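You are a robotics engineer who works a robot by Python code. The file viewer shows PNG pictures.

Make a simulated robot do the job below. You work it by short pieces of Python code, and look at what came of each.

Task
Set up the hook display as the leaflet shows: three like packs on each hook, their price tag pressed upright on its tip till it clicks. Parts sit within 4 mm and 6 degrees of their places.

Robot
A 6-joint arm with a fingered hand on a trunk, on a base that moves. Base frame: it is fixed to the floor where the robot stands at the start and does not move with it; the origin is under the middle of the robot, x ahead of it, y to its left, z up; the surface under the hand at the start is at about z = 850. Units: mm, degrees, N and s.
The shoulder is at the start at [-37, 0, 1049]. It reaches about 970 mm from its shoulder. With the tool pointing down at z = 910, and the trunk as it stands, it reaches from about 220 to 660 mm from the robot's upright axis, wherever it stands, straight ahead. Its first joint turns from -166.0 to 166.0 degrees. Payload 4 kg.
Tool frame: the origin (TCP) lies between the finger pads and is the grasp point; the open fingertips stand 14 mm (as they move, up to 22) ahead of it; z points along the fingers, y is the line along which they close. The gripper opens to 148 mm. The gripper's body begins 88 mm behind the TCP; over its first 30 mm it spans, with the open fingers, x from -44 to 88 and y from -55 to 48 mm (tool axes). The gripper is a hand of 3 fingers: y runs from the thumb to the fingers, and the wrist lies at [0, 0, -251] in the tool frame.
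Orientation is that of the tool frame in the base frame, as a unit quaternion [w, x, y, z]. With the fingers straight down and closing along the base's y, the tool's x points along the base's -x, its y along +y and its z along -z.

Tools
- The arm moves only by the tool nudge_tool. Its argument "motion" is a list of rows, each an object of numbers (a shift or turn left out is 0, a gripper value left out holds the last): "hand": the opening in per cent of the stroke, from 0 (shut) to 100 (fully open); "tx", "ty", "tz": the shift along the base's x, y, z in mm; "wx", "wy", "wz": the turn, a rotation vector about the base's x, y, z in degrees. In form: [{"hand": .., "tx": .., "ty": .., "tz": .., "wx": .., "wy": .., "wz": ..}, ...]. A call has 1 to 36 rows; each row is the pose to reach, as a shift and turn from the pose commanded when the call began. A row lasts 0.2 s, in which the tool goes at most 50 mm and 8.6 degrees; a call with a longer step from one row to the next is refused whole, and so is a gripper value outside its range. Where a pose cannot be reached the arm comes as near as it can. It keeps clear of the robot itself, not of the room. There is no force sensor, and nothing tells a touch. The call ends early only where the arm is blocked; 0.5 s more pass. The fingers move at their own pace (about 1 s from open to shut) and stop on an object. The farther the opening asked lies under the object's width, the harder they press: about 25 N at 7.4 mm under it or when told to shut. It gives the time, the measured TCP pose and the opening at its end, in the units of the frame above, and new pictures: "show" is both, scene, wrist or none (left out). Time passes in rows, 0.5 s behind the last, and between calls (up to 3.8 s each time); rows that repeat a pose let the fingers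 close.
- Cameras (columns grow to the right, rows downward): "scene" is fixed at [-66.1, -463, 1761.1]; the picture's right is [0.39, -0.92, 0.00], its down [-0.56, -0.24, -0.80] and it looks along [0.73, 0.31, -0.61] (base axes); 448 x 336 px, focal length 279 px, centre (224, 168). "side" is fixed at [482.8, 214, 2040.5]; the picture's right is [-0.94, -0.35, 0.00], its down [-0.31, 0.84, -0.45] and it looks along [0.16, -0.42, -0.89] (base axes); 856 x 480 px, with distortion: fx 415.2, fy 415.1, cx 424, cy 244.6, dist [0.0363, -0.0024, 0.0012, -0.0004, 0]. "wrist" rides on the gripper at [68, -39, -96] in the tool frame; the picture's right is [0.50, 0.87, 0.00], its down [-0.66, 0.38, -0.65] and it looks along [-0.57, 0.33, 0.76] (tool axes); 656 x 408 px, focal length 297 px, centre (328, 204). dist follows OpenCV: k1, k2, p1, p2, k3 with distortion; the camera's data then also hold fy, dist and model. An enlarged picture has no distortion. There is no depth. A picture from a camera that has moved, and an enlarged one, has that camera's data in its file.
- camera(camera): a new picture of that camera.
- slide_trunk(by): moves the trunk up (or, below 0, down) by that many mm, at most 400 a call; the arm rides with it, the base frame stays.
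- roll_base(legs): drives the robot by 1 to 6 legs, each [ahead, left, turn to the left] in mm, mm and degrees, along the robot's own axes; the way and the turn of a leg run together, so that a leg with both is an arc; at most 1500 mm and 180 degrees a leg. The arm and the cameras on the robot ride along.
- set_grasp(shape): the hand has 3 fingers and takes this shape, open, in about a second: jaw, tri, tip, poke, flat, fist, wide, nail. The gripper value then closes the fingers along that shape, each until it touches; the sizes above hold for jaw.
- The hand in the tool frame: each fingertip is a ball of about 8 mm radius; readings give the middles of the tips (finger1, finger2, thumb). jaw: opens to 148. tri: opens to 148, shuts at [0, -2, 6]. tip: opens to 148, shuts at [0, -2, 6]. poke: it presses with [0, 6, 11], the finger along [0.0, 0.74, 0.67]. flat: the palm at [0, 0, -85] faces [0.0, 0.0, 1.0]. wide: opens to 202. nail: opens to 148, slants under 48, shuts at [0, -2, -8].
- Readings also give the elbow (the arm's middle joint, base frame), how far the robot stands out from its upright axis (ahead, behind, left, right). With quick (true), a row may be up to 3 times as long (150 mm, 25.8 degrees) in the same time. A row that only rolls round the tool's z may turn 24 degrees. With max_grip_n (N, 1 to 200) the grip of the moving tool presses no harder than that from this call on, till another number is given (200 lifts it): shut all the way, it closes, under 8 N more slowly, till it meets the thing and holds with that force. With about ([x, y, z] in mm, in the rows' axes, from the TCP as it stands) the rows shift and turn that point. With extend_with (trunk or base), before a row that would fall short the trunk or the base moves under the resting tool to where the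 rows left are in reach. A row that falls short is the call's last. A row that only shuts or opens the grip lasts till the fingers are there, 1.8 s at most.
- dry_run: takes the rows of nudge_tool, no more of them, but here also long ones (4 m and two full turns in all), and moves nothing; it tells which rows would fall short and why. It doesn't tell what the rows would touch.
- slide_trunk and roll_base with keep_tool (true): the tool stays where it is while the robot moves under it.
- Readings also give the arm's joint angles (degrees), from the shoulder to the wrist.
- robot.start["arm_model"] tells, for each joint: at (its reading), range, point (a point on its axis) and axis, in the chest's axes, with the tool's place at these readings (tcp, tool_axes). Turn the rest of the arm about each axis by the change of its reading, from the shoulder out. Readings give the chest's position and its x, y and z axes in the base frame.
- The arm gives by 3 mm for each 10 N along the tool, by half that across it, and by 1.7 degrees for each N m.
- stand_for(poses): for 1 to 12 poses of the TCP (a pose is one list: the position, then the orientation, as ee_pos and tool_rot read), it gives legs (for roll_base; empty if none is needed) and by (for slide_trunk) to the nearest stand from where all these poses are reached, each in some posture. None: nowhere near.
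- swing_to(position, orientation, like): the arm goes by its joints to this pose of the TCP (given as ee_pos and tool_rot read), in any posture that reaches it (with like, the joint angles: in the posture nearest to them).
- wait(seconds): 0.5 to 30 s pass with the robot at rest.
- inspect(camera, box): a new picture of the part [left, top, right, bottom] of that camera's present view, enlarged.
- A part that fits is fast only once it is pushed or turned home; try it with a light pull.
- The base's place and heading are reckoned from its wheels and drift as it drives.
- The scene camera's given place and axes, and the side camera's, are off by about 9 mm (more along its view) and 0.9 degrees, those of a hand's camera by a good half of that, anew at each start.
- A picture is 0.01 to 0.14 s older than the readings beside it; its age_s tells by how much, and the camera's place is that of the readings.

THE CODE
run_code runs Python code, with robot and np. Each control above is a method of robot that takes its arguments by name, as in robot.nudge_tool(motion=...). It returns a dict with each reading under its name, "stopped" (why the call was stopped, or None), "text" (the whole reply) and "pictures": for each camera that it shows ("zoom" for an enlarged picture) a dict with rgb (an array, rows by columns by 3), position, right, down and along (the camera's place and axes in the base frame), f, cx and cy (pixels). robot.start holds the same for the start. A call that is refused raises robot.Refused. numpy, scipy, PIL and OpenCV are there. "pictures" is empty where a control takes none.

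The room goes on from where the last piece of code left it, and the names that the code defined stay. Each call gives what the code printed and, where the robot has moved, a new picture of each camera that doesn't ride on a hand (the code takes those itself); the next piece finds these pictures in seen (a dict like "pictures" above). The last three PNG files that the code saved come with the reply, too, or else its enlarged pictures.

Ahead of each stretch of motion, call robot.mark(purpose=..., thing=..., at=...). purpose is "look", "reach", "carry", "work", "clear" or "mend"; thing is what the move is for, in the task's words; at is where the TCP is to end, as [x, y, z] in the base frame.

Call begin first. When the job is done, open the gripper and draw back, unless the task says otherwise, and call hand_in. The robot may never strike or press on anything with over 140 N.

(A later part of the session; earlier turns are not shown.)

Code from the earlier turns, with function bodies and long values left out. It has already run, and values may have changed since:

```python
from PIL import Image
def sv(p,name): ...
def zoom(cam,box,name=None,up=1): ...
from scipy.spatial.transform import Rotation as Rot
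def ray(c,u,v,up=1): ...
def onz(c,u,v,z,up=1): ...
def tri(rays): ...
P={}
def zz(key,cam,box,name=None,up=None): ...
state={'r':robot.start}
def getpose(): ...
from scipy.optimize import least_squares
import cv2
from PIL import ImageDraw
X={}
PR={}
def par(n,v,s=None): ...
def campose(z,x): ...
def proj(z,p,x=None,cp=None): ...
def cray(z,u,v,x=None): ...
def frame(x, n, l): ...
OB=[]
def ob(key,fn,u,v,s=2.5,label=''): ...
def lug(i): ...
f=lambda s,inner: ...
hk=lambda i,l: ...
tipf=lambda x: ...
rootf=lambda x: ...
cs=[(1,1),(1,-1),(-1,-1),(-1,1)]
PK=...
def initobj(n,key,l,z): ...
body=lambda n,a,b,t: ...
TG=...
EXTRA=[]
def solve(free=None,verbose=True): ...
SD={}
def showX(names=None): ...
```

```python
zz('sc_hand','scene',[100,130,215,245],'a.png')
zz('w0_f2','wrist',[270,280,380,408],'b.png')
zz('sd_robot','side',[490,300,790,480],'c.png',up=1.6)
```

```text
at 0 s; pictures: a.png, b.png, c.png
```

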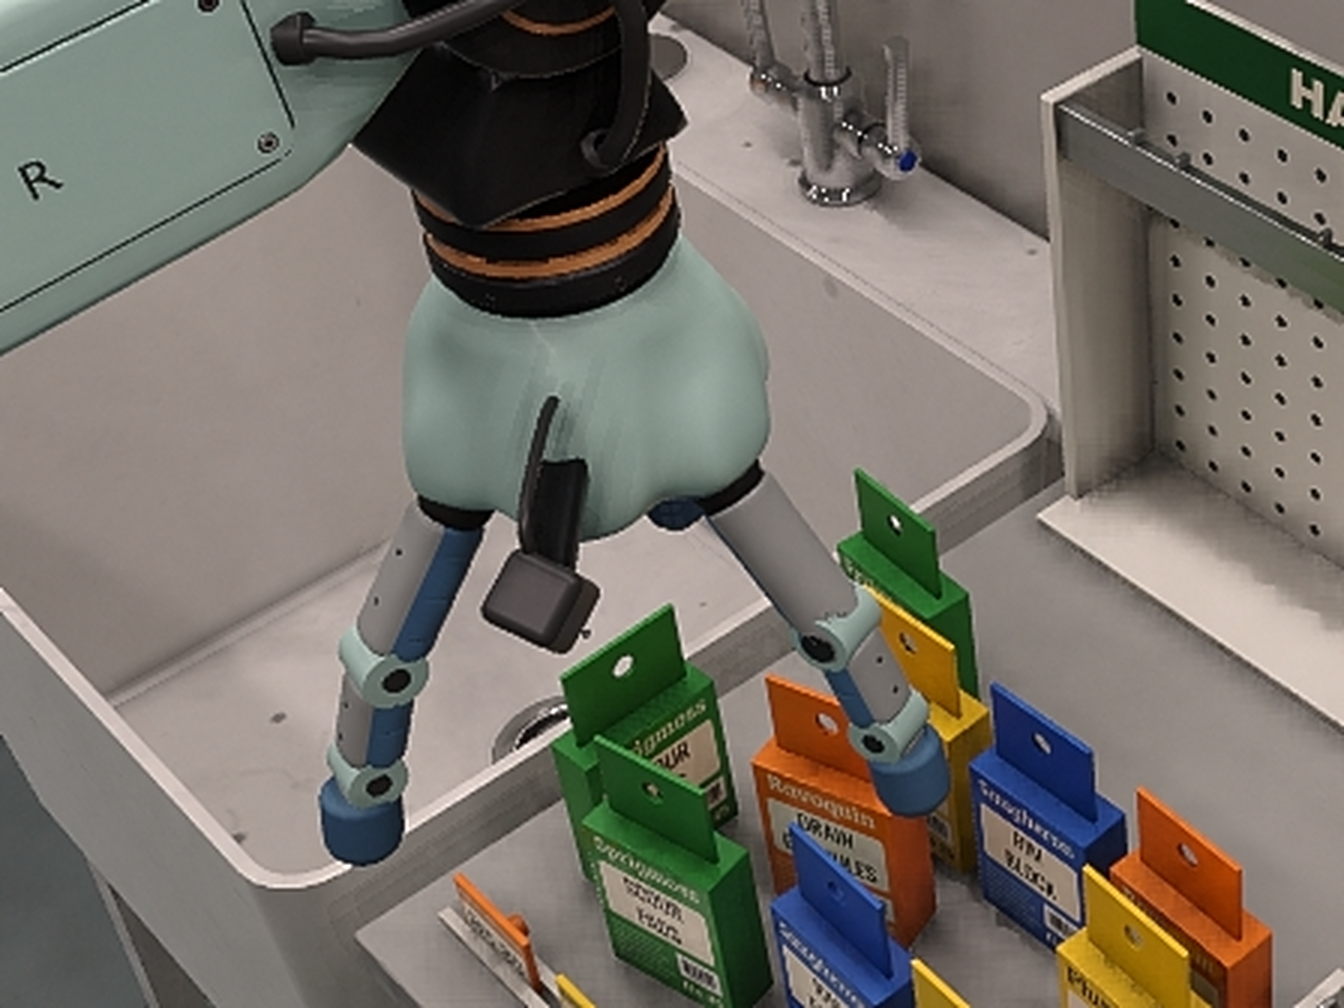

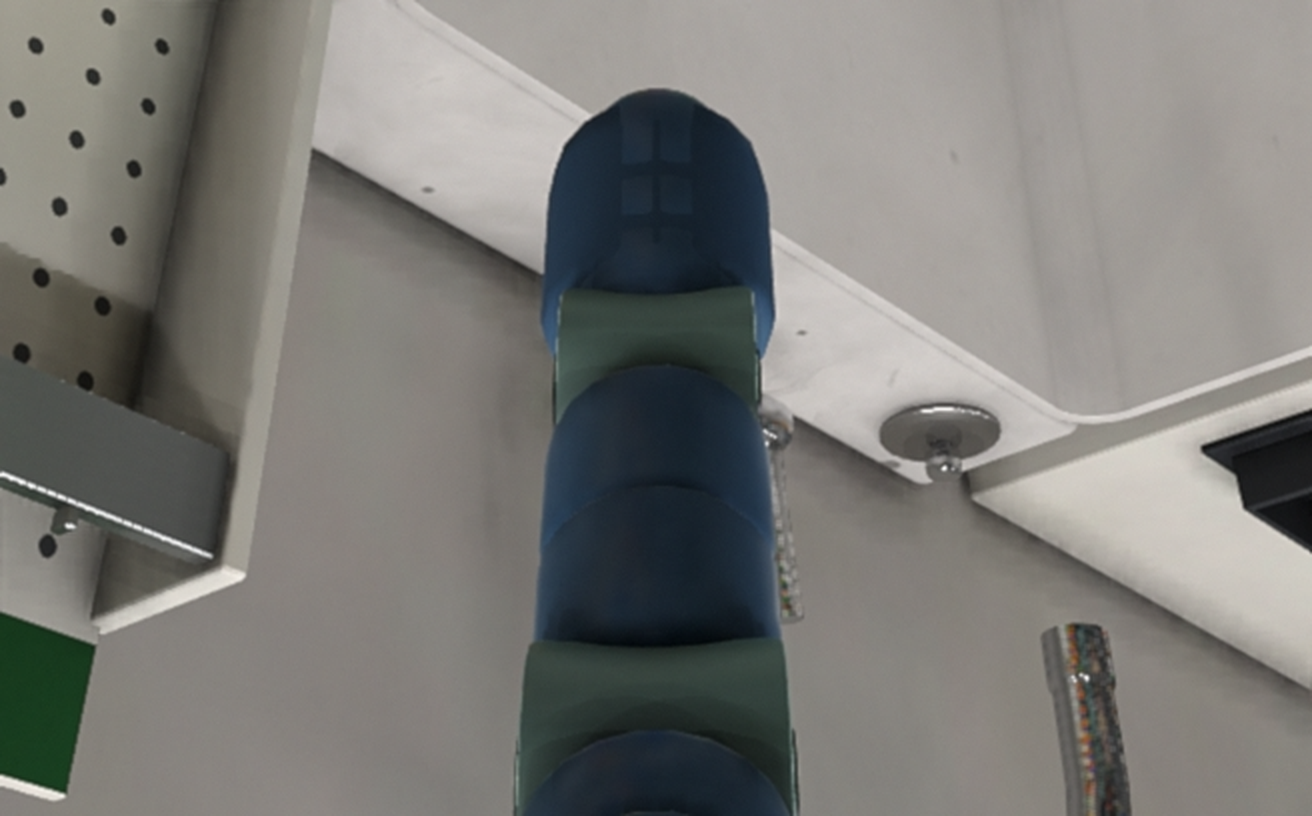

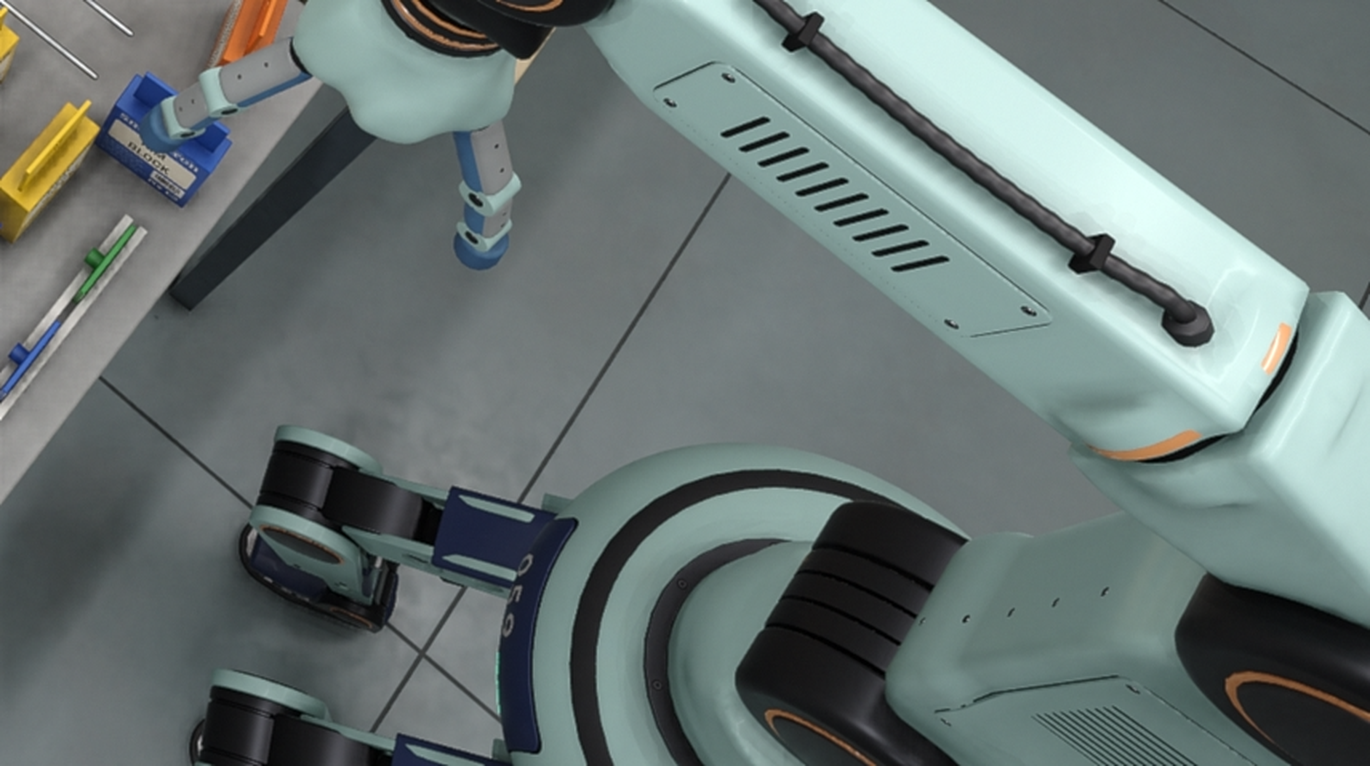

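```python
zz('sc_shelf','scene',[190,60,340,172],'a.png')
zz('sd_shelf','side',[235,120,475,290],'b.png',up=1.6)
zz('sc_above','scene',[256,75,331,131],'c.png',up=3.5)
```

```text
at 0 s; pictures: a.png, b.png, c.png
```

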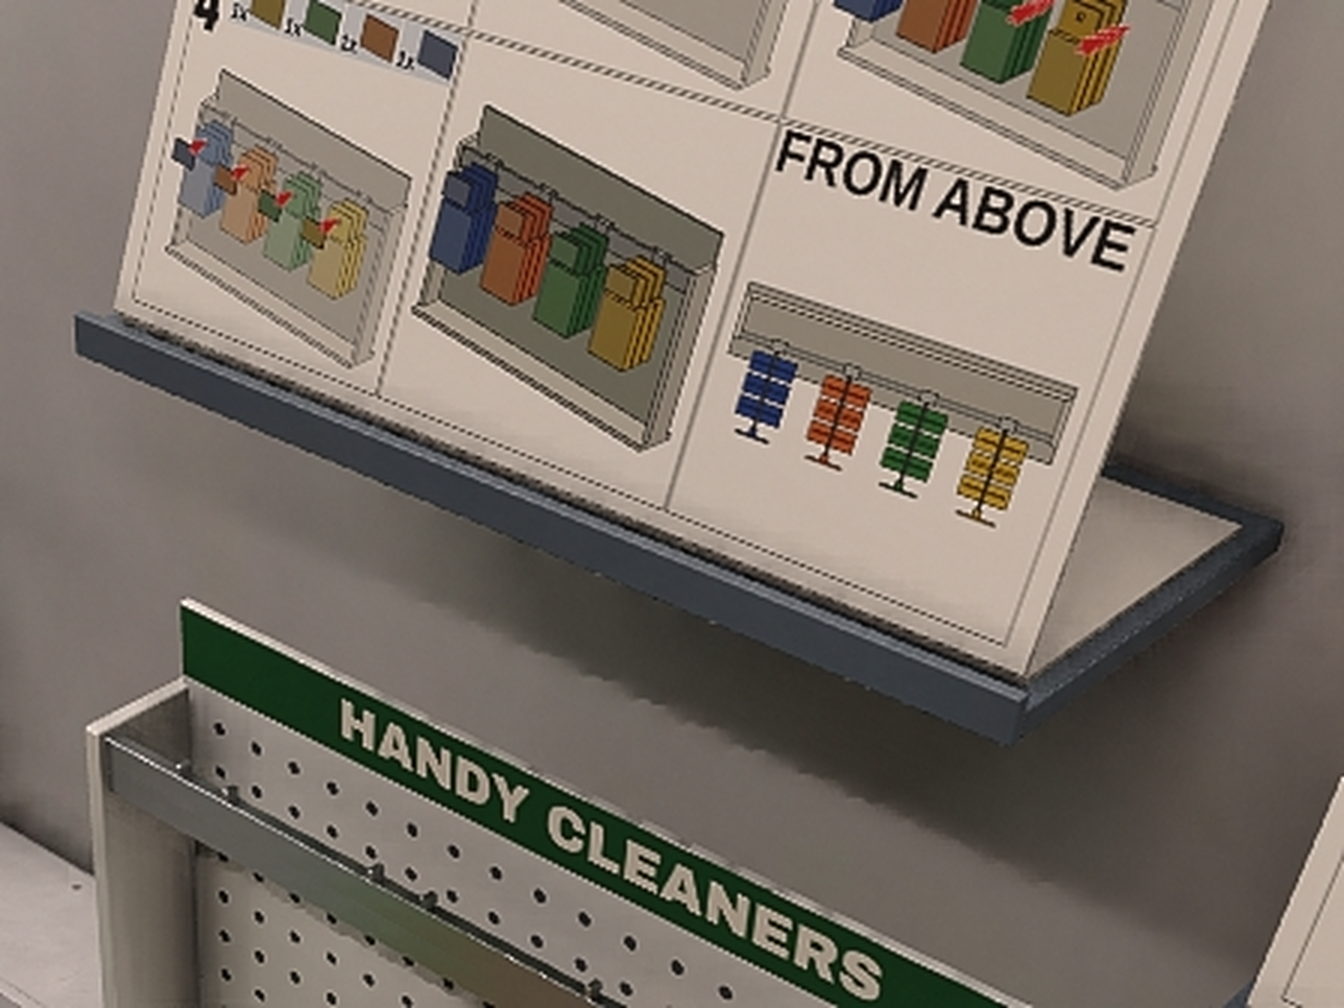

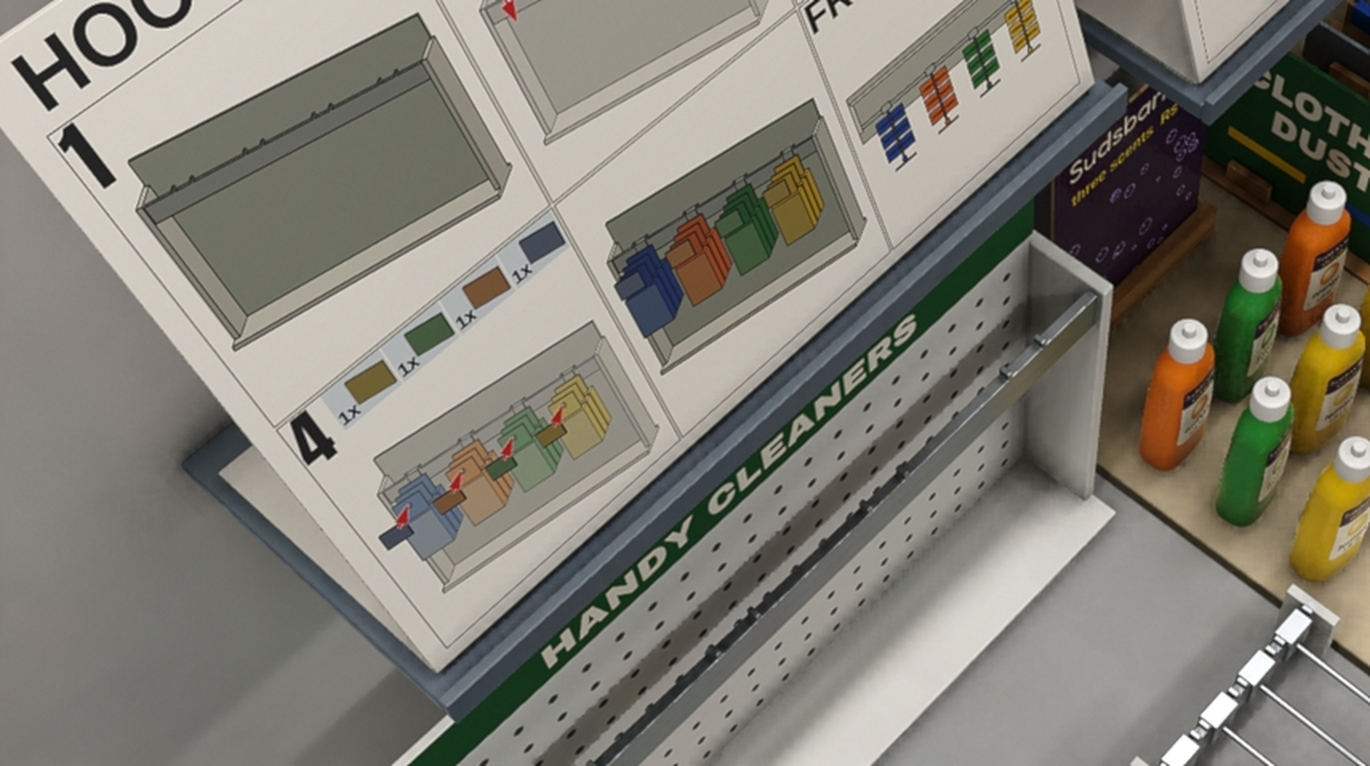

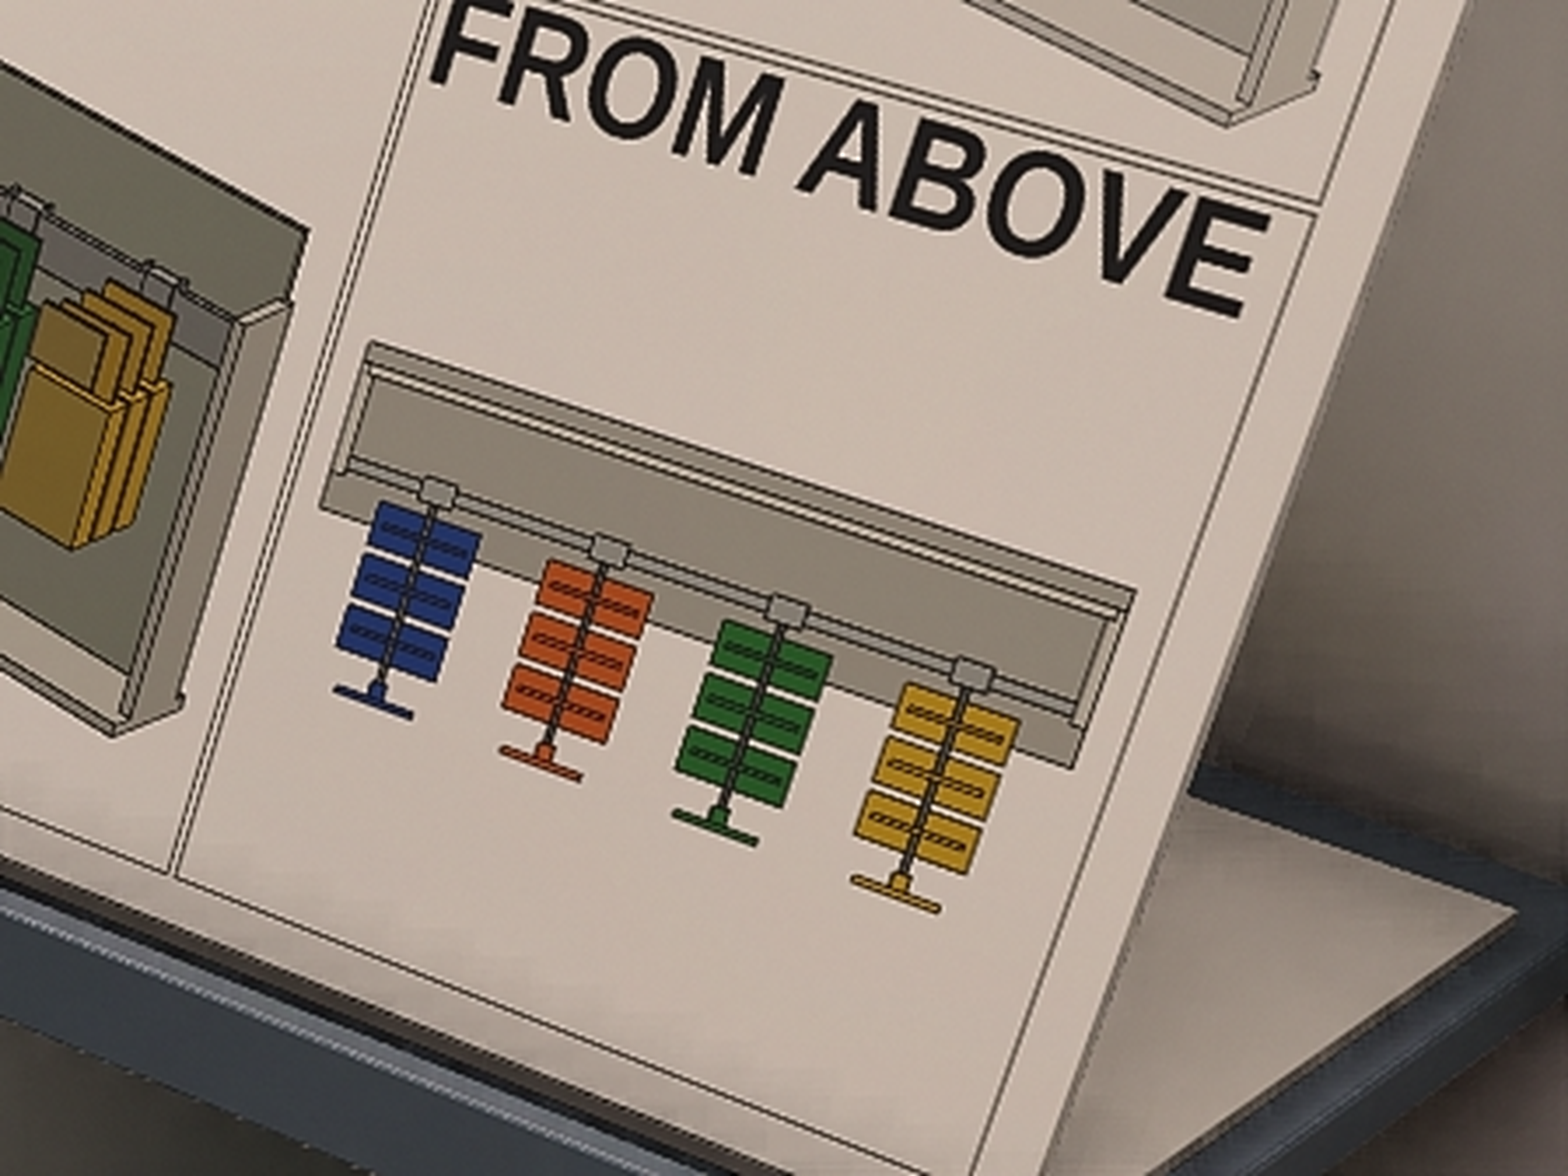

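```python
def toD(p):
    t=np.radians(X['D_h']);c,s=np.cos(t),np.sin(t);d=np.asarray(p,float)-[X['D_x'],X['D_y'],X['zt']]
    return np.stack([c*d[...,0]+s*d[...,1],-s*d[...,0]+c*d[...,1],d[...,2]],-1)
def frD(l): return frame(X,'D',l)
def T(*obs):
    return tri([cray(k,u,v) for k,u,v in obs])
def plane(k,u,v,z):
    o,d=cray(k,u,v); return o+d*(z-o[2])/d[2]
for n,o in dict(shelfL=[('sc_shelf',76,317),('sd_shelf',446,706)],shelfR=[('sc_shelf',1024,702),('sd_shelf',1128,89)],leafBL=[('sc_shelf',115,310),('sd_shelf',438,670)],leafBR=[('sc_shelf',1026,676),('sd_shelf',1094,80)],
   cross=[('sc_shelf',462,32),('sd_shelf',553,202)],cross2=[('sc_shelf',782,121),('sd_shelf',797,8)],b1=[('sc_shelf',379,396),('sd_shelf',680,438)],b2=[('sc_shelf',668,510),('sd_shelf',889,248)],
   tabcorner=[('sc_tag',42,168),('w0_tag',1222,876)]).items():
    p,e=T(*o); print(n,p,toD(p),e)
print('robot in D',toD([0,0,0]))
print('leg foot',plane('sd_robot',180,298,0),toD(plane('sd_robot',180,298,0)))
for z in (100,300,400): print('wheel',z,plane('sd_robot',240,540,z),plane('sd_robot',278,430,z))
for z in (400,600,700): print('body',z,plane('sd_robot',497,690,z))
print('table right corner',toD(plane('sd_packs',1365,180,X['zt'])),toD(plane('sd_tag',900,460,X['zt'])))
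# leaflet plane
pts=np.array([T(*o)[0] for o in [[('sc_shelf',462,32),('sd_shelf',553,202)],[('sc_shelf',782,121),('sd_shelf',797,8)],[('sc_shelf',379,396),('sd_shelf',680,438)],[('sc_shelf',668,510),('sd_shelf',889,248)]]])
c0=pts.mean(0); e1=np.array([np.sin(np.radians(X['D_h'])),-np.cos(np.radians(X['D_h'])),0]); e2=(pts[2]+pts[3]-pts[0]-pts[1]); e2-=e1*(e2@e1); e2/=np.linalg.norm(e2); nn=np.cross(e1,e2)
def lp(u,v):
    o,d=cray('sc_above',u,v); p=o+d*((c0-o)@nn)/(d@nn); return np.array([(p-c0)@e1,(p-c0)@e2])
a=lp(438,493);b=lp(973,675);s=360/np.linalg.norm(b-a);print(a,b,s)
gx,gy=np.meshgrid(np.arange(-80,440,1/3),np.arange(-90,160,1/3))
W=c0+(a[0]+gx/s)[...,None]*e1+(a[1]+gy/s+(b[1]-a[1])*gx/360)[...,None]*e2
uv=proj(P['sc_above'],W)/3.5-0.5
im=Image.fromarray(cv2.remap(P['sc_above']['rgb'],uv[...,0].astype('f4'),uv[...,1].astype('f4'),cv2.INTER_CUBIC)); d=ImageDraw.Draw(im)
for y in range(0,150,10): d.line([(0,(y+90)*3),(1560,(y+90)*3)],fill=(255,0,0) if y%50==0 else (0,200,255)); d.text((2,(y+90)*3),str(y),fill=(0,0,0))
im.save('a.png')
```

```text
shelfL [ 803.2   13.5 1342.3] [-30.6 219.3 489.3] [0.4, 0.4]
shelfR [ 650.9 -398.6 1342.6] [ -31.  -220.1  489.5] [0.6, 0.6]
leafBL [ 813.5    0.8 1343.6] [-16.5 210.9 490.5] [0.4, 0.4]
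leafBR [ 667.8 -396.7 1342.9] [ -15.8 -212.4  489.9] [0.2, 0.2]
cross [ 806.6 -148.6 1475.3] [ 28.7  68.3 622.3] [1.1, 1.1]
cross2 [ 761.2 -276.7 1473.6] [ 30.3 -67.5 620.6] [0.3, 0.3]
b1 [ 766.8 -134.4 1349.2] [-13.6  68.  496.2] [0.2, 0.2]
b2 [ 720.8 -262.  1349.1] [-12.7 -67.7 496. ] [0.0, 0.0]
tabcorner [446.8 204.5 851. ] [-431.1  275.2   -2.1] [0.2, 0.2]
robot in D [-779.6  -71.2 -853.1]
leg foot [ 208.8 -321.1    0. ] [-472.6 -300.3 -853.1]
wheel 100 [103.3 -85.4 100. ] [  92.6 -201.8  100. ]
wheel 300 [142.4 -54.5 300. ] [ 132.8 -159.   300. ]
wheel 400 [162. -39. 400.] [ 152.9 -137.6  400. ]
body 400 [-63.6  -4.1 400. ]
body 600 [  2.8  22.5 600. ]
body 700 [ 36.   35.9 700. ]
table right corner [-431.2 -267.8    0. ] [-431.4   80.6    0. ]
[91.9  2. ] [178.8   2. ] 4.138336532147568
at 0 s; pictures: a.png
```

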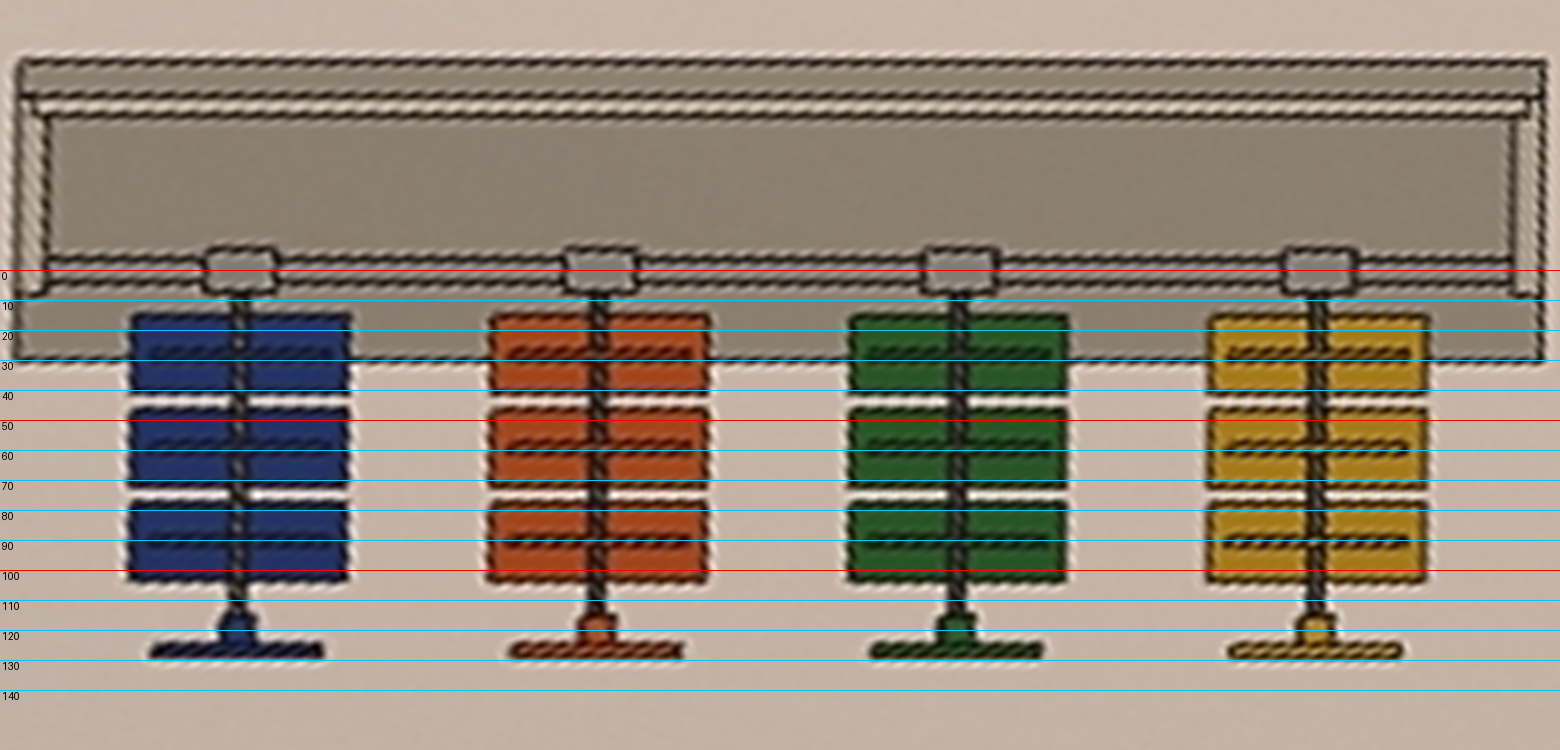

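```python
def overlay(key,polys=(),pts=(),name='a.png',crop=None,scale=1):
    z=P[key]; up=z['up']; im=Image.fromarray(z['rgb']); im=im.resize((int(round(im.width*up)),int(round(im.height*up))),Image.LANCZOS); d=ImageDraw.Draw(im)
    for pl in polys:
        col=(255,0,255)
        if isinstance(pl,tuple): pl,col=pl
        q=proj(z,np.array(pl,float)); d.line([tuple(a) for a in q],fill=col,width=1)
    for p in pts:
        u,v=proj(z,p); d.line([(u-6,v),(u+6,v)],fill=(255,0,0)); d.line([(u,v-6),(u,v+6)],fill=(255,0,0))
    if crop: im=im.crop(crop)
    if name: im.save(name)
    return im
def sph(key,c,r):
    o,R=campose(P[key],X); d=c-o; L=np.linalg.norm(d); d/=L; e1=np.cross(d,[0.1,0.2,1]);e1/=np.linalg.norm(e1);e2=np.cross(d,e1)
    t=np.linspace(0,2*np.pi,60)[:,None]; rr=r*np.sqrt(1-(r/L)**2)
    return c-d*r*r/L+rr*(np.cos(t)*e1+np.sin(t)*e2)
p0,R0=getpose()
tips=[p0+R0@np.array(t) for t in robot.start['fingertips']]
zz('w0_all','wrist',[0,0,656,408])
overlay('w0_all',[sph('w0_all',t,8) for t in tips],tips,'a.png')
zz('sc_wrist','scene',[85,80,215,240])
wr=p0+R0@[0,0,-251]
overlay('sc_wrist',[sph('sc_wrist',t,8) for t in tips]+[sph('sc_wrist',wr,r) for r in (40,50,60,70)],tips+[wr],'b.png')
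zz('sd_wrist','side',[490,220,690,370])
overlay('sd_wrist',[sph('sd_wrist',t,8) for t in tips]+[sph('sd_wrist',wr,r) for r in (40,50,60,70)],tips+[wr],'c.png')
```

```text
at 0 s; pictures: a.png, b.png, c.png
```

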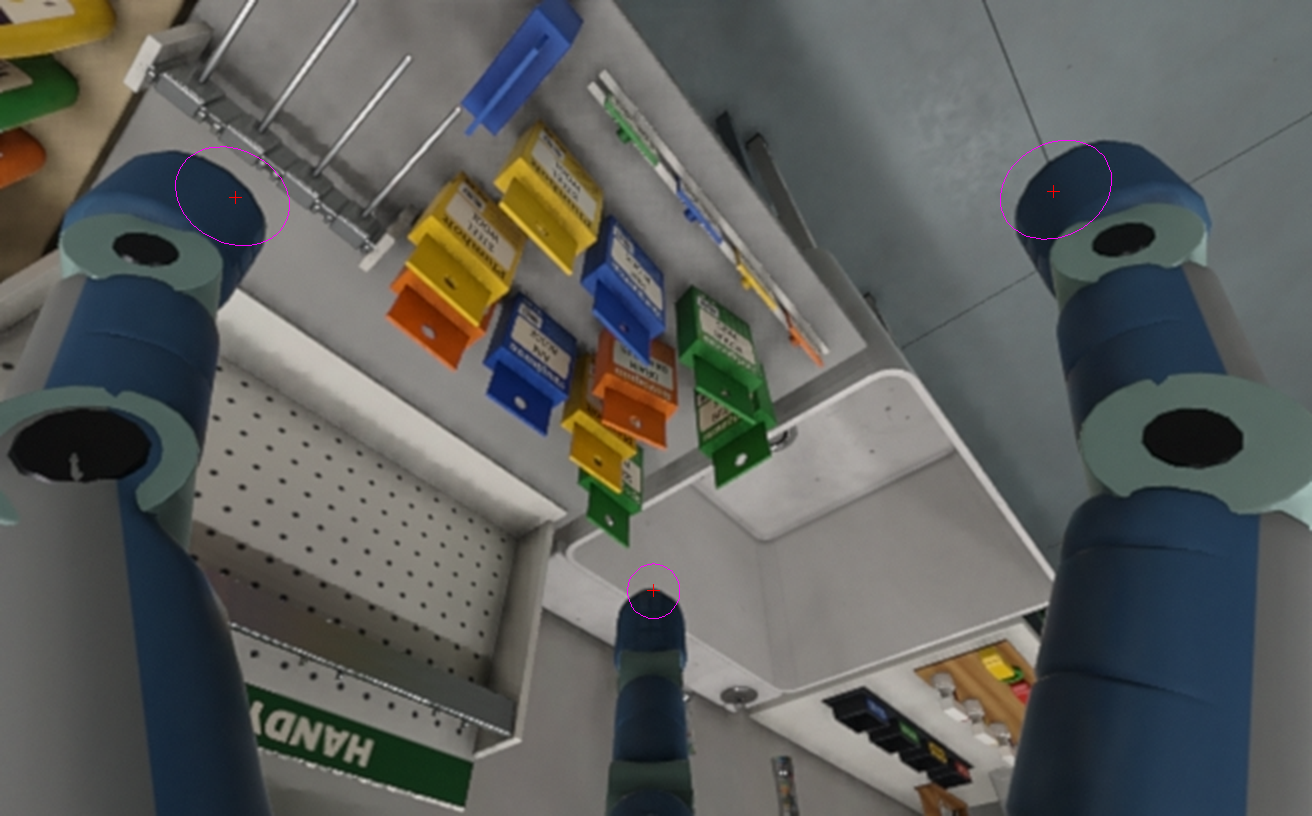

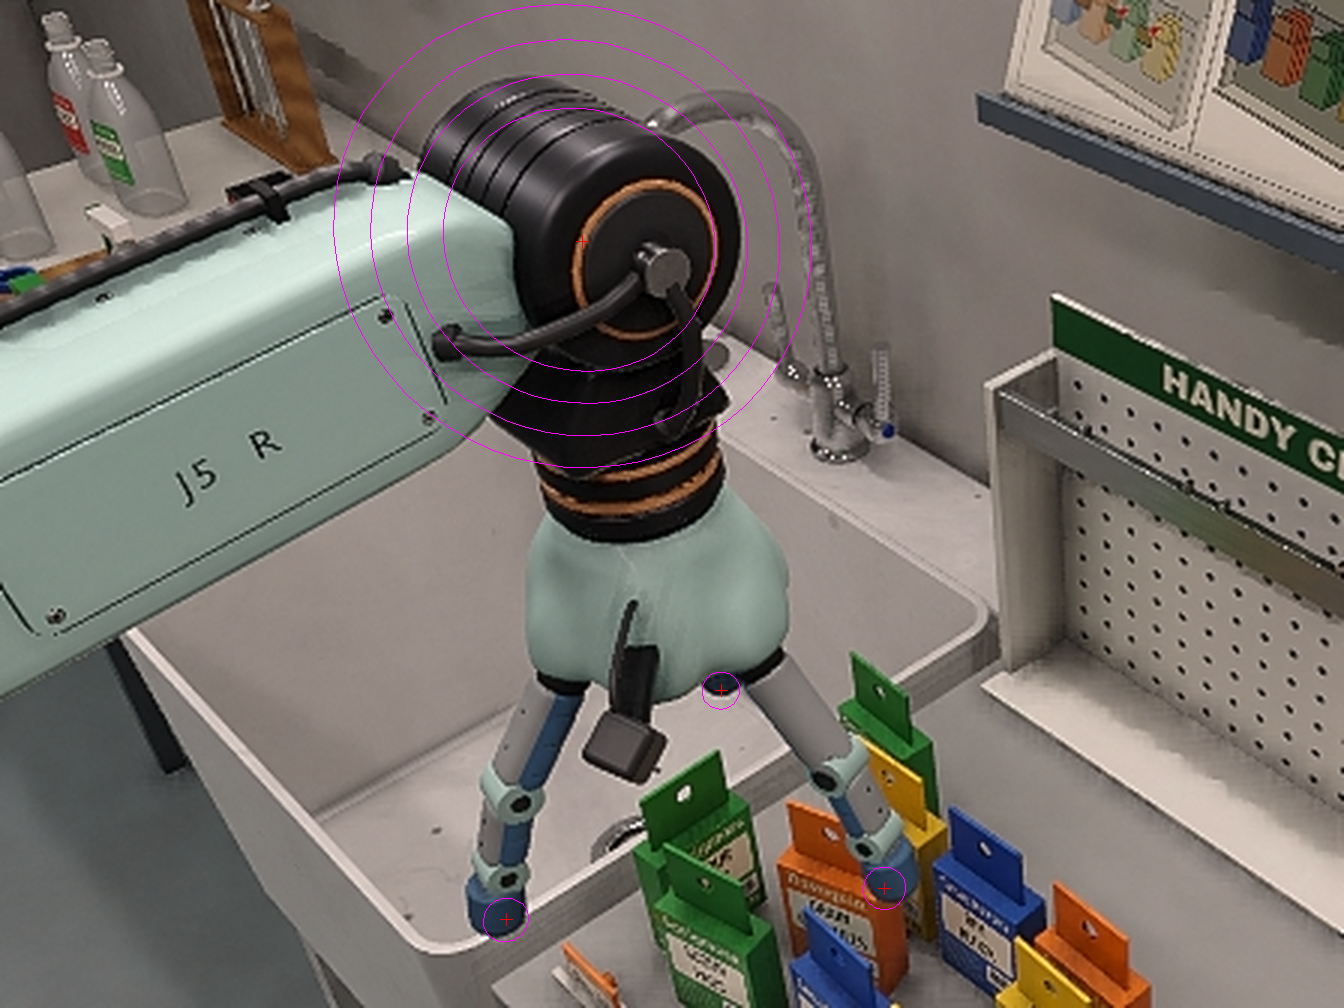

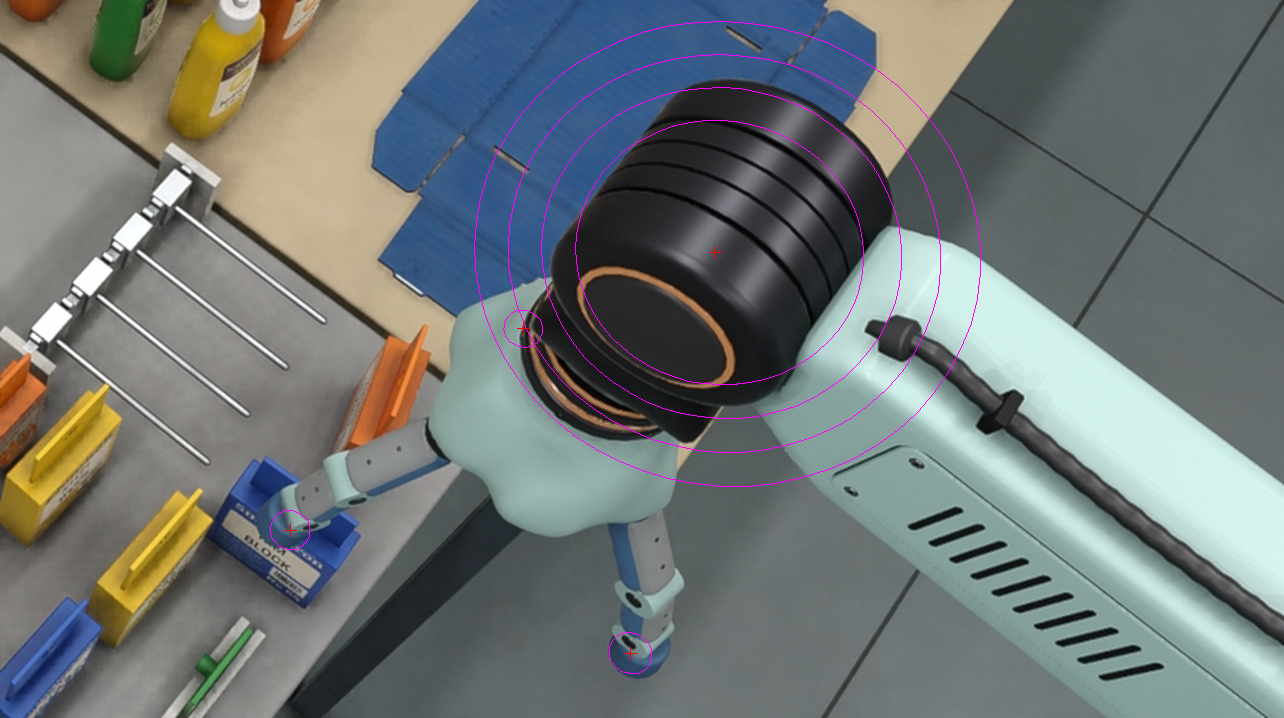

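```python
for uv in [(146,248),(80,447)]:
    o,d=cray('w0_all',*uv); o=R0.T@(o-p0); d=R0.T@d
    print([ (o+d*(xx-o[0])/d[0]) for xx in (8,10,12)])
for k,uv in [('sc_hand',(873,743)),('sc_hand',(821,648)),('sc_hand',(735,485))]:
    o,d=cray(k,*uv); o=R0.T@(o-p0); d=R0.T@d
    print([ (o+d*(xx-o[0])/d[0]) for xx in (0,8,10,12)])
AM=robot.start['arm_model']
def fk(q):
    Rr=np.eye(3); t=np.zeros(3)
    for i in (0,1,3,4,5,6):
        ax=np.array(AM['axis'][i]); ax/=np.linalg.norm(ax); pt=np.array(AM['point'][i])
        Ri=Rot.from_rotvec(ax*np.radians(q[i]-AM['at'][i])).as_matrix()
        t=t+Rr@(pt-Ri@pt); Rr=Rr@Ri
    return Rr@np.array(AM['tcp'])+t, Rr@np.array(AM['tool_axes']).T
def ik(p,R,q0,chest,CA):
    pc=CA.T@(p-chest); Rc=CA.T@R; idx=[0,1,3,4,5,6]
    def res(v):
        q=np.zeros(7);q[idx]=v; pp,RR=fk(q)
        return np.r_[pp-pc,200*Rot.from_matrix(RR@Rc.T).as_rotvec()]
    o=least_squares(res,np.array(q0,float)[idx]); q=np.zeros(7);q[idx]=o.x
    return q,np.abs(o.fun).max()
def Rz(a): return Rot.from_euler('z',a,degrees=True).as_matrix()
def Rx(a): return Rot.from_euler('x',a,degrees=True).as_matrix()
def Ry(a): return Rot.from_euler('y',a,degrees=True).as_matrix()
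RDOWN=np.diag([-1.,1,-1])
def toolR(camaz,tilt=0,roll=0,h=None):
    # camaz: azimuth of the camera in the display frame; tilt: hand leans toward robot; roll: hand leans to the right
    h=X['D_h'] if h is None else h
    return Rz(h)@Ry(-tilt)@Rx(roll)@Rz(camaz-210)@RDOWN
print(toolR(210,10,0,0)[:,2],toolR(210,0,20,0)[:,2], toolR(60,0,0,0)@[68,-39,-96])
def q4(R):
    q=Rot.from_matrix(R).as_quat(); return [q[3],q[0],q[1],q[2]]
for A0 in (-625,-650):
  base=frD([A0,-5,0]);base[2]=0; Rb=Rz(X['D_h']); ch=base+Rb@np.array([-67.9,-3.4,1054.2]); CA=Rb@np.array(robot.start['chest axes']).T
  print(A0,base)
  for nm,l,R in [('H4',[-246,-242,41],toolR(330,12,18)),('seat1C',[-55,180,280],toolR(330,12,18)),('seat1B',[-55,180,280],toolR(90,12,18)),('pack',[-130,180,265],toolR(60)),('pack',[-28,180,265],toolR(60,15)),('tag',[-392,-20,30],toolR(120)),('G1',[-159,202,135],toolR(60)),('B3',[-373,-111,135],toolR(150))]:
    q0=[0,10,0,90,0,80,0]; q,e=ik(frD(l),R,q0,ch,CA); print(nm,q,round(e,1))
```

```text
[array([  8. , -78.4, -24.1]), array([ 10. , -77.1, -26.4]), array([ 12. , -75.8, -28.7])]
[array([  8. , -66.7, -54.7]), array([ 10. , -65.8, -56.1]), array([ 12. , -64.9, -57.4])]
[array([  0. , -74.6, -12.2]), array([  8. , -80.4, -22.4]), array([ 10. , -81.9, -25. ]), array([ 12. , -83.3, -27.5])]
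[array([  0. , -62. , -43.1]), array([  8. , -68.1, -52.7]), array([ 10. , -69.6, -55.1]), array([ 12. , -71.2, -57.5])]
[array([  0. , -42.7, -93.6]), array([   8. ,  -49.2, -102.1]), array([  10. ,  -50.9, -104.3]), array([  12. ,  -52.5, -106.4])]
[ 0.2  0.  -1. ] [ 0.   0.3 -0.9] [39.4 67.8 96. ]
-625 [167.9   8.7   0. ]
H4 [ 41.8  22.    0.  107.4  36.4  52.6  81.6] 0.0
seat1C [-12.7  20.3   0.   63.6  13.6  71.1 157.5] 0.0
seat1B [-12.7  20.3   0.   63.6  13.6  71.1  37.6] 0.0
pack [-22.   20.    0.   64.4  -3.8  86.   81.9] 0.0
pack [-20.4  27.1   0.   53.7  -8.9  75.4  80.9] 0.0
tag [  2.6  -5.1   0.  146.    1.   28.8  -3.4] 0.0
G1 [-24.5  20.3   0.   86.   -4.7  64.3  86.2] 0.0
B3 [ 22.2 -13.3   0.  132.3   4.9  51.5 -54.9] 0.0
-650 [144.5  17.3   0. ]
H4 [ 39.9  24.    0.  103.2  35.7  53.4  84.7] 0.0
seat1C [-12.1  25.4   0.   55.   13.6  74.6 157.8] 0.0
seat1B [-12.1  25.4   0.   55.1  13.6  74.6  37.8] 0.0
pack [-21.   24.8   0.   56.4  -3.7  89.2  80.7] 0.0
pack [-19.6  33.1   0.   42.9  -8.4  80.   79.3] 0.0
tag [  2.4  -2.1   0.  141.8   0.9  30.   -3.1] 0.0
G1 [-23.4  23.8   0.   80.   -4.4  66.8  84.8] 0.0
B3 [ 20.4  -9.9   0.  128.5   4.5  51.8 -52.9] 0.0
at 0 s; pictures: none, as the robot has not moved
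```

```python
robot.mark(purpose='reach',thing='hook display',at=[420,-200,1244])
r=robot.roll_base(legs=[[148,28,-20.2]]); state['r']=r
print(r['text'])
print({k:v for k,v in r['pictures']['scene'].items() if k!='rgb'})
zz('w1_all','wrist',[0,0,656,408],'a.png')
print({k:v for k,v in P['w1_all'].items() if k!='rgb'})
```

```text
clock: 1.8
ee_pos: [419.3, -212.4, 1243.6]
tool_rot: [0.0, 0.176, 0.984, 0.0]
finger_gap: 147.9
shape: jaw
fingertips: [[70.6, 40.8, 6.3], [-70.8, 41.0, 6.4], [0.2, -81.9, 6.1]]
joint angles: [21.1, -9.3, 0.0, 83.9, 3.7, 95.7, -110.4]
elbow: [158.5, 5.2, 1420.0]
trunk travel left (down, up): [-200.0, 117.0]
robot x, y, heading: [149.3, 3.7, -20.2]
stands out: [411.0, 308.0, 362.0, 260.0]
chest position: [87.5, 25.9, 1054.4]
chest axes: [[0.9228, -0.341, -0.1793], [0.3466, 0.938, -0.0001], [0.1682, -0.062, 0.9838]]
{'position': array([ -66.1, -463. , 1761.1]), 'right': array([ 0.4, -0.9,  0. ]), 'down': array([-0.6, -0.2, -0.8]), 'along': array([ 0.7,  0.3, -0.6]), 'f': 278.9, 'cx': 224.0, 'cy': 168.0, 'age_s': 0.025}
{'position': array([ 342.4, -224.8, 1340.6]), 'right': array([-0.2,  1. , -0. ]), 'down': array([0.7, 0.1, 0.7]), 'along': array([ 0.6,  0.1, -0.8]), 'f': 297.3, 'cx': 328.0, 'cy': 204.0, 'age_s': 0.023, 'up': 2, 'cam': 'wrist', 'ee': (array([ 419.3, -212.4, 1243.6]), array([[-0.9,  0.3,  0. ],
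       [ 0.3,  0.9,  0. ],
       [ 0. ,  0. , -1. ]]))}
at 2 s; pictures: scene, side, a.png
```

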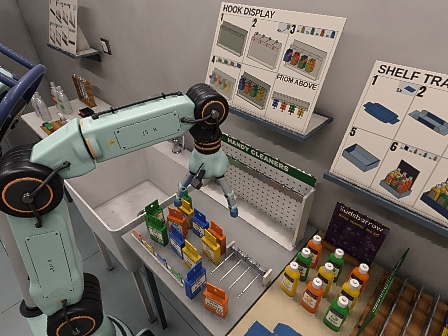

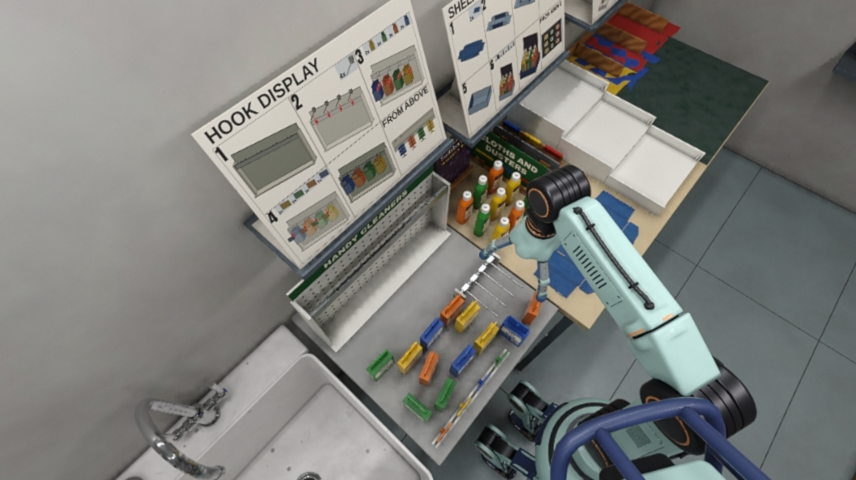

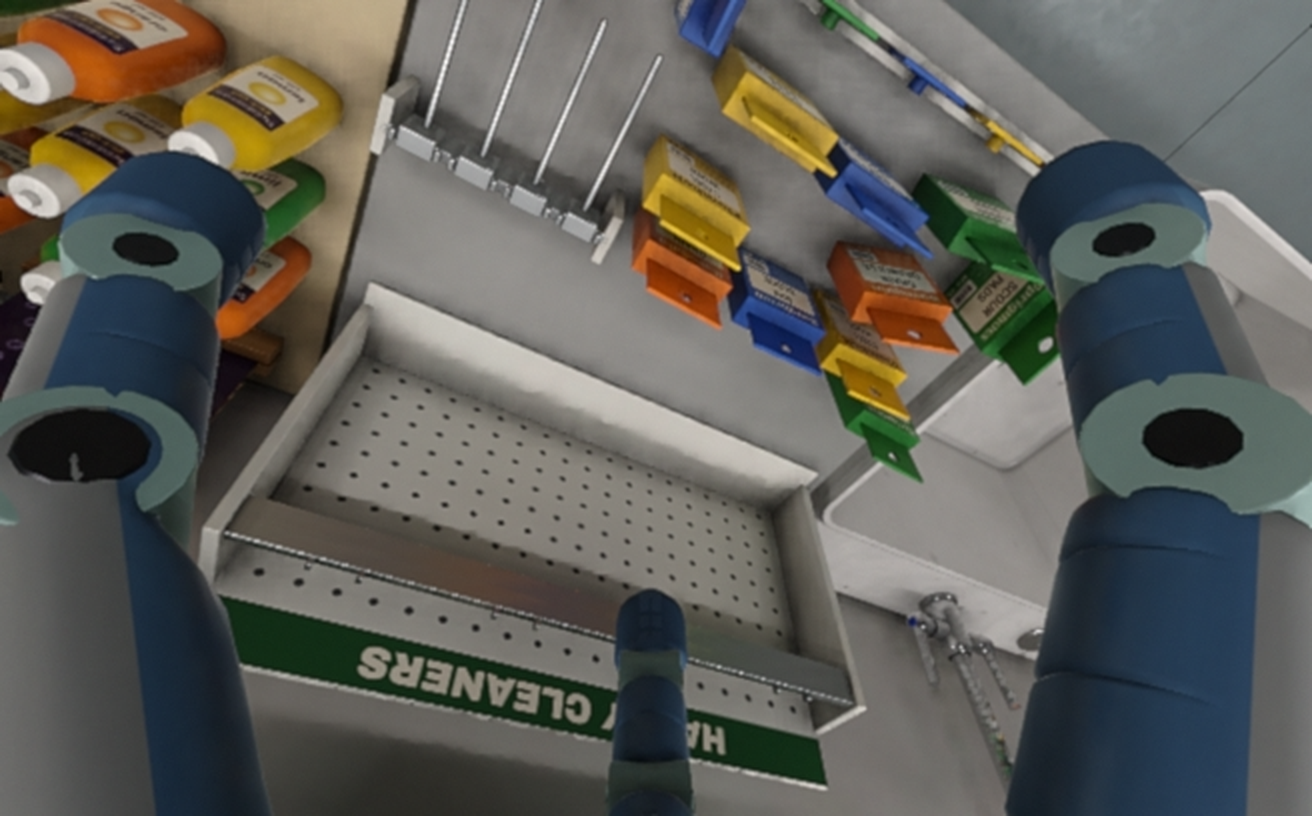

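```python
zz('w1_barR','wrist',[95,235,295,335],'a.png')
zz('w1_barL','wrist',[330,290,445,400],'b.png')
zz('w1_hook','wrist',[180,0,400,137],'c.png')
```

```text
at 2 s; pictures: a.png, b.png, c.png
```

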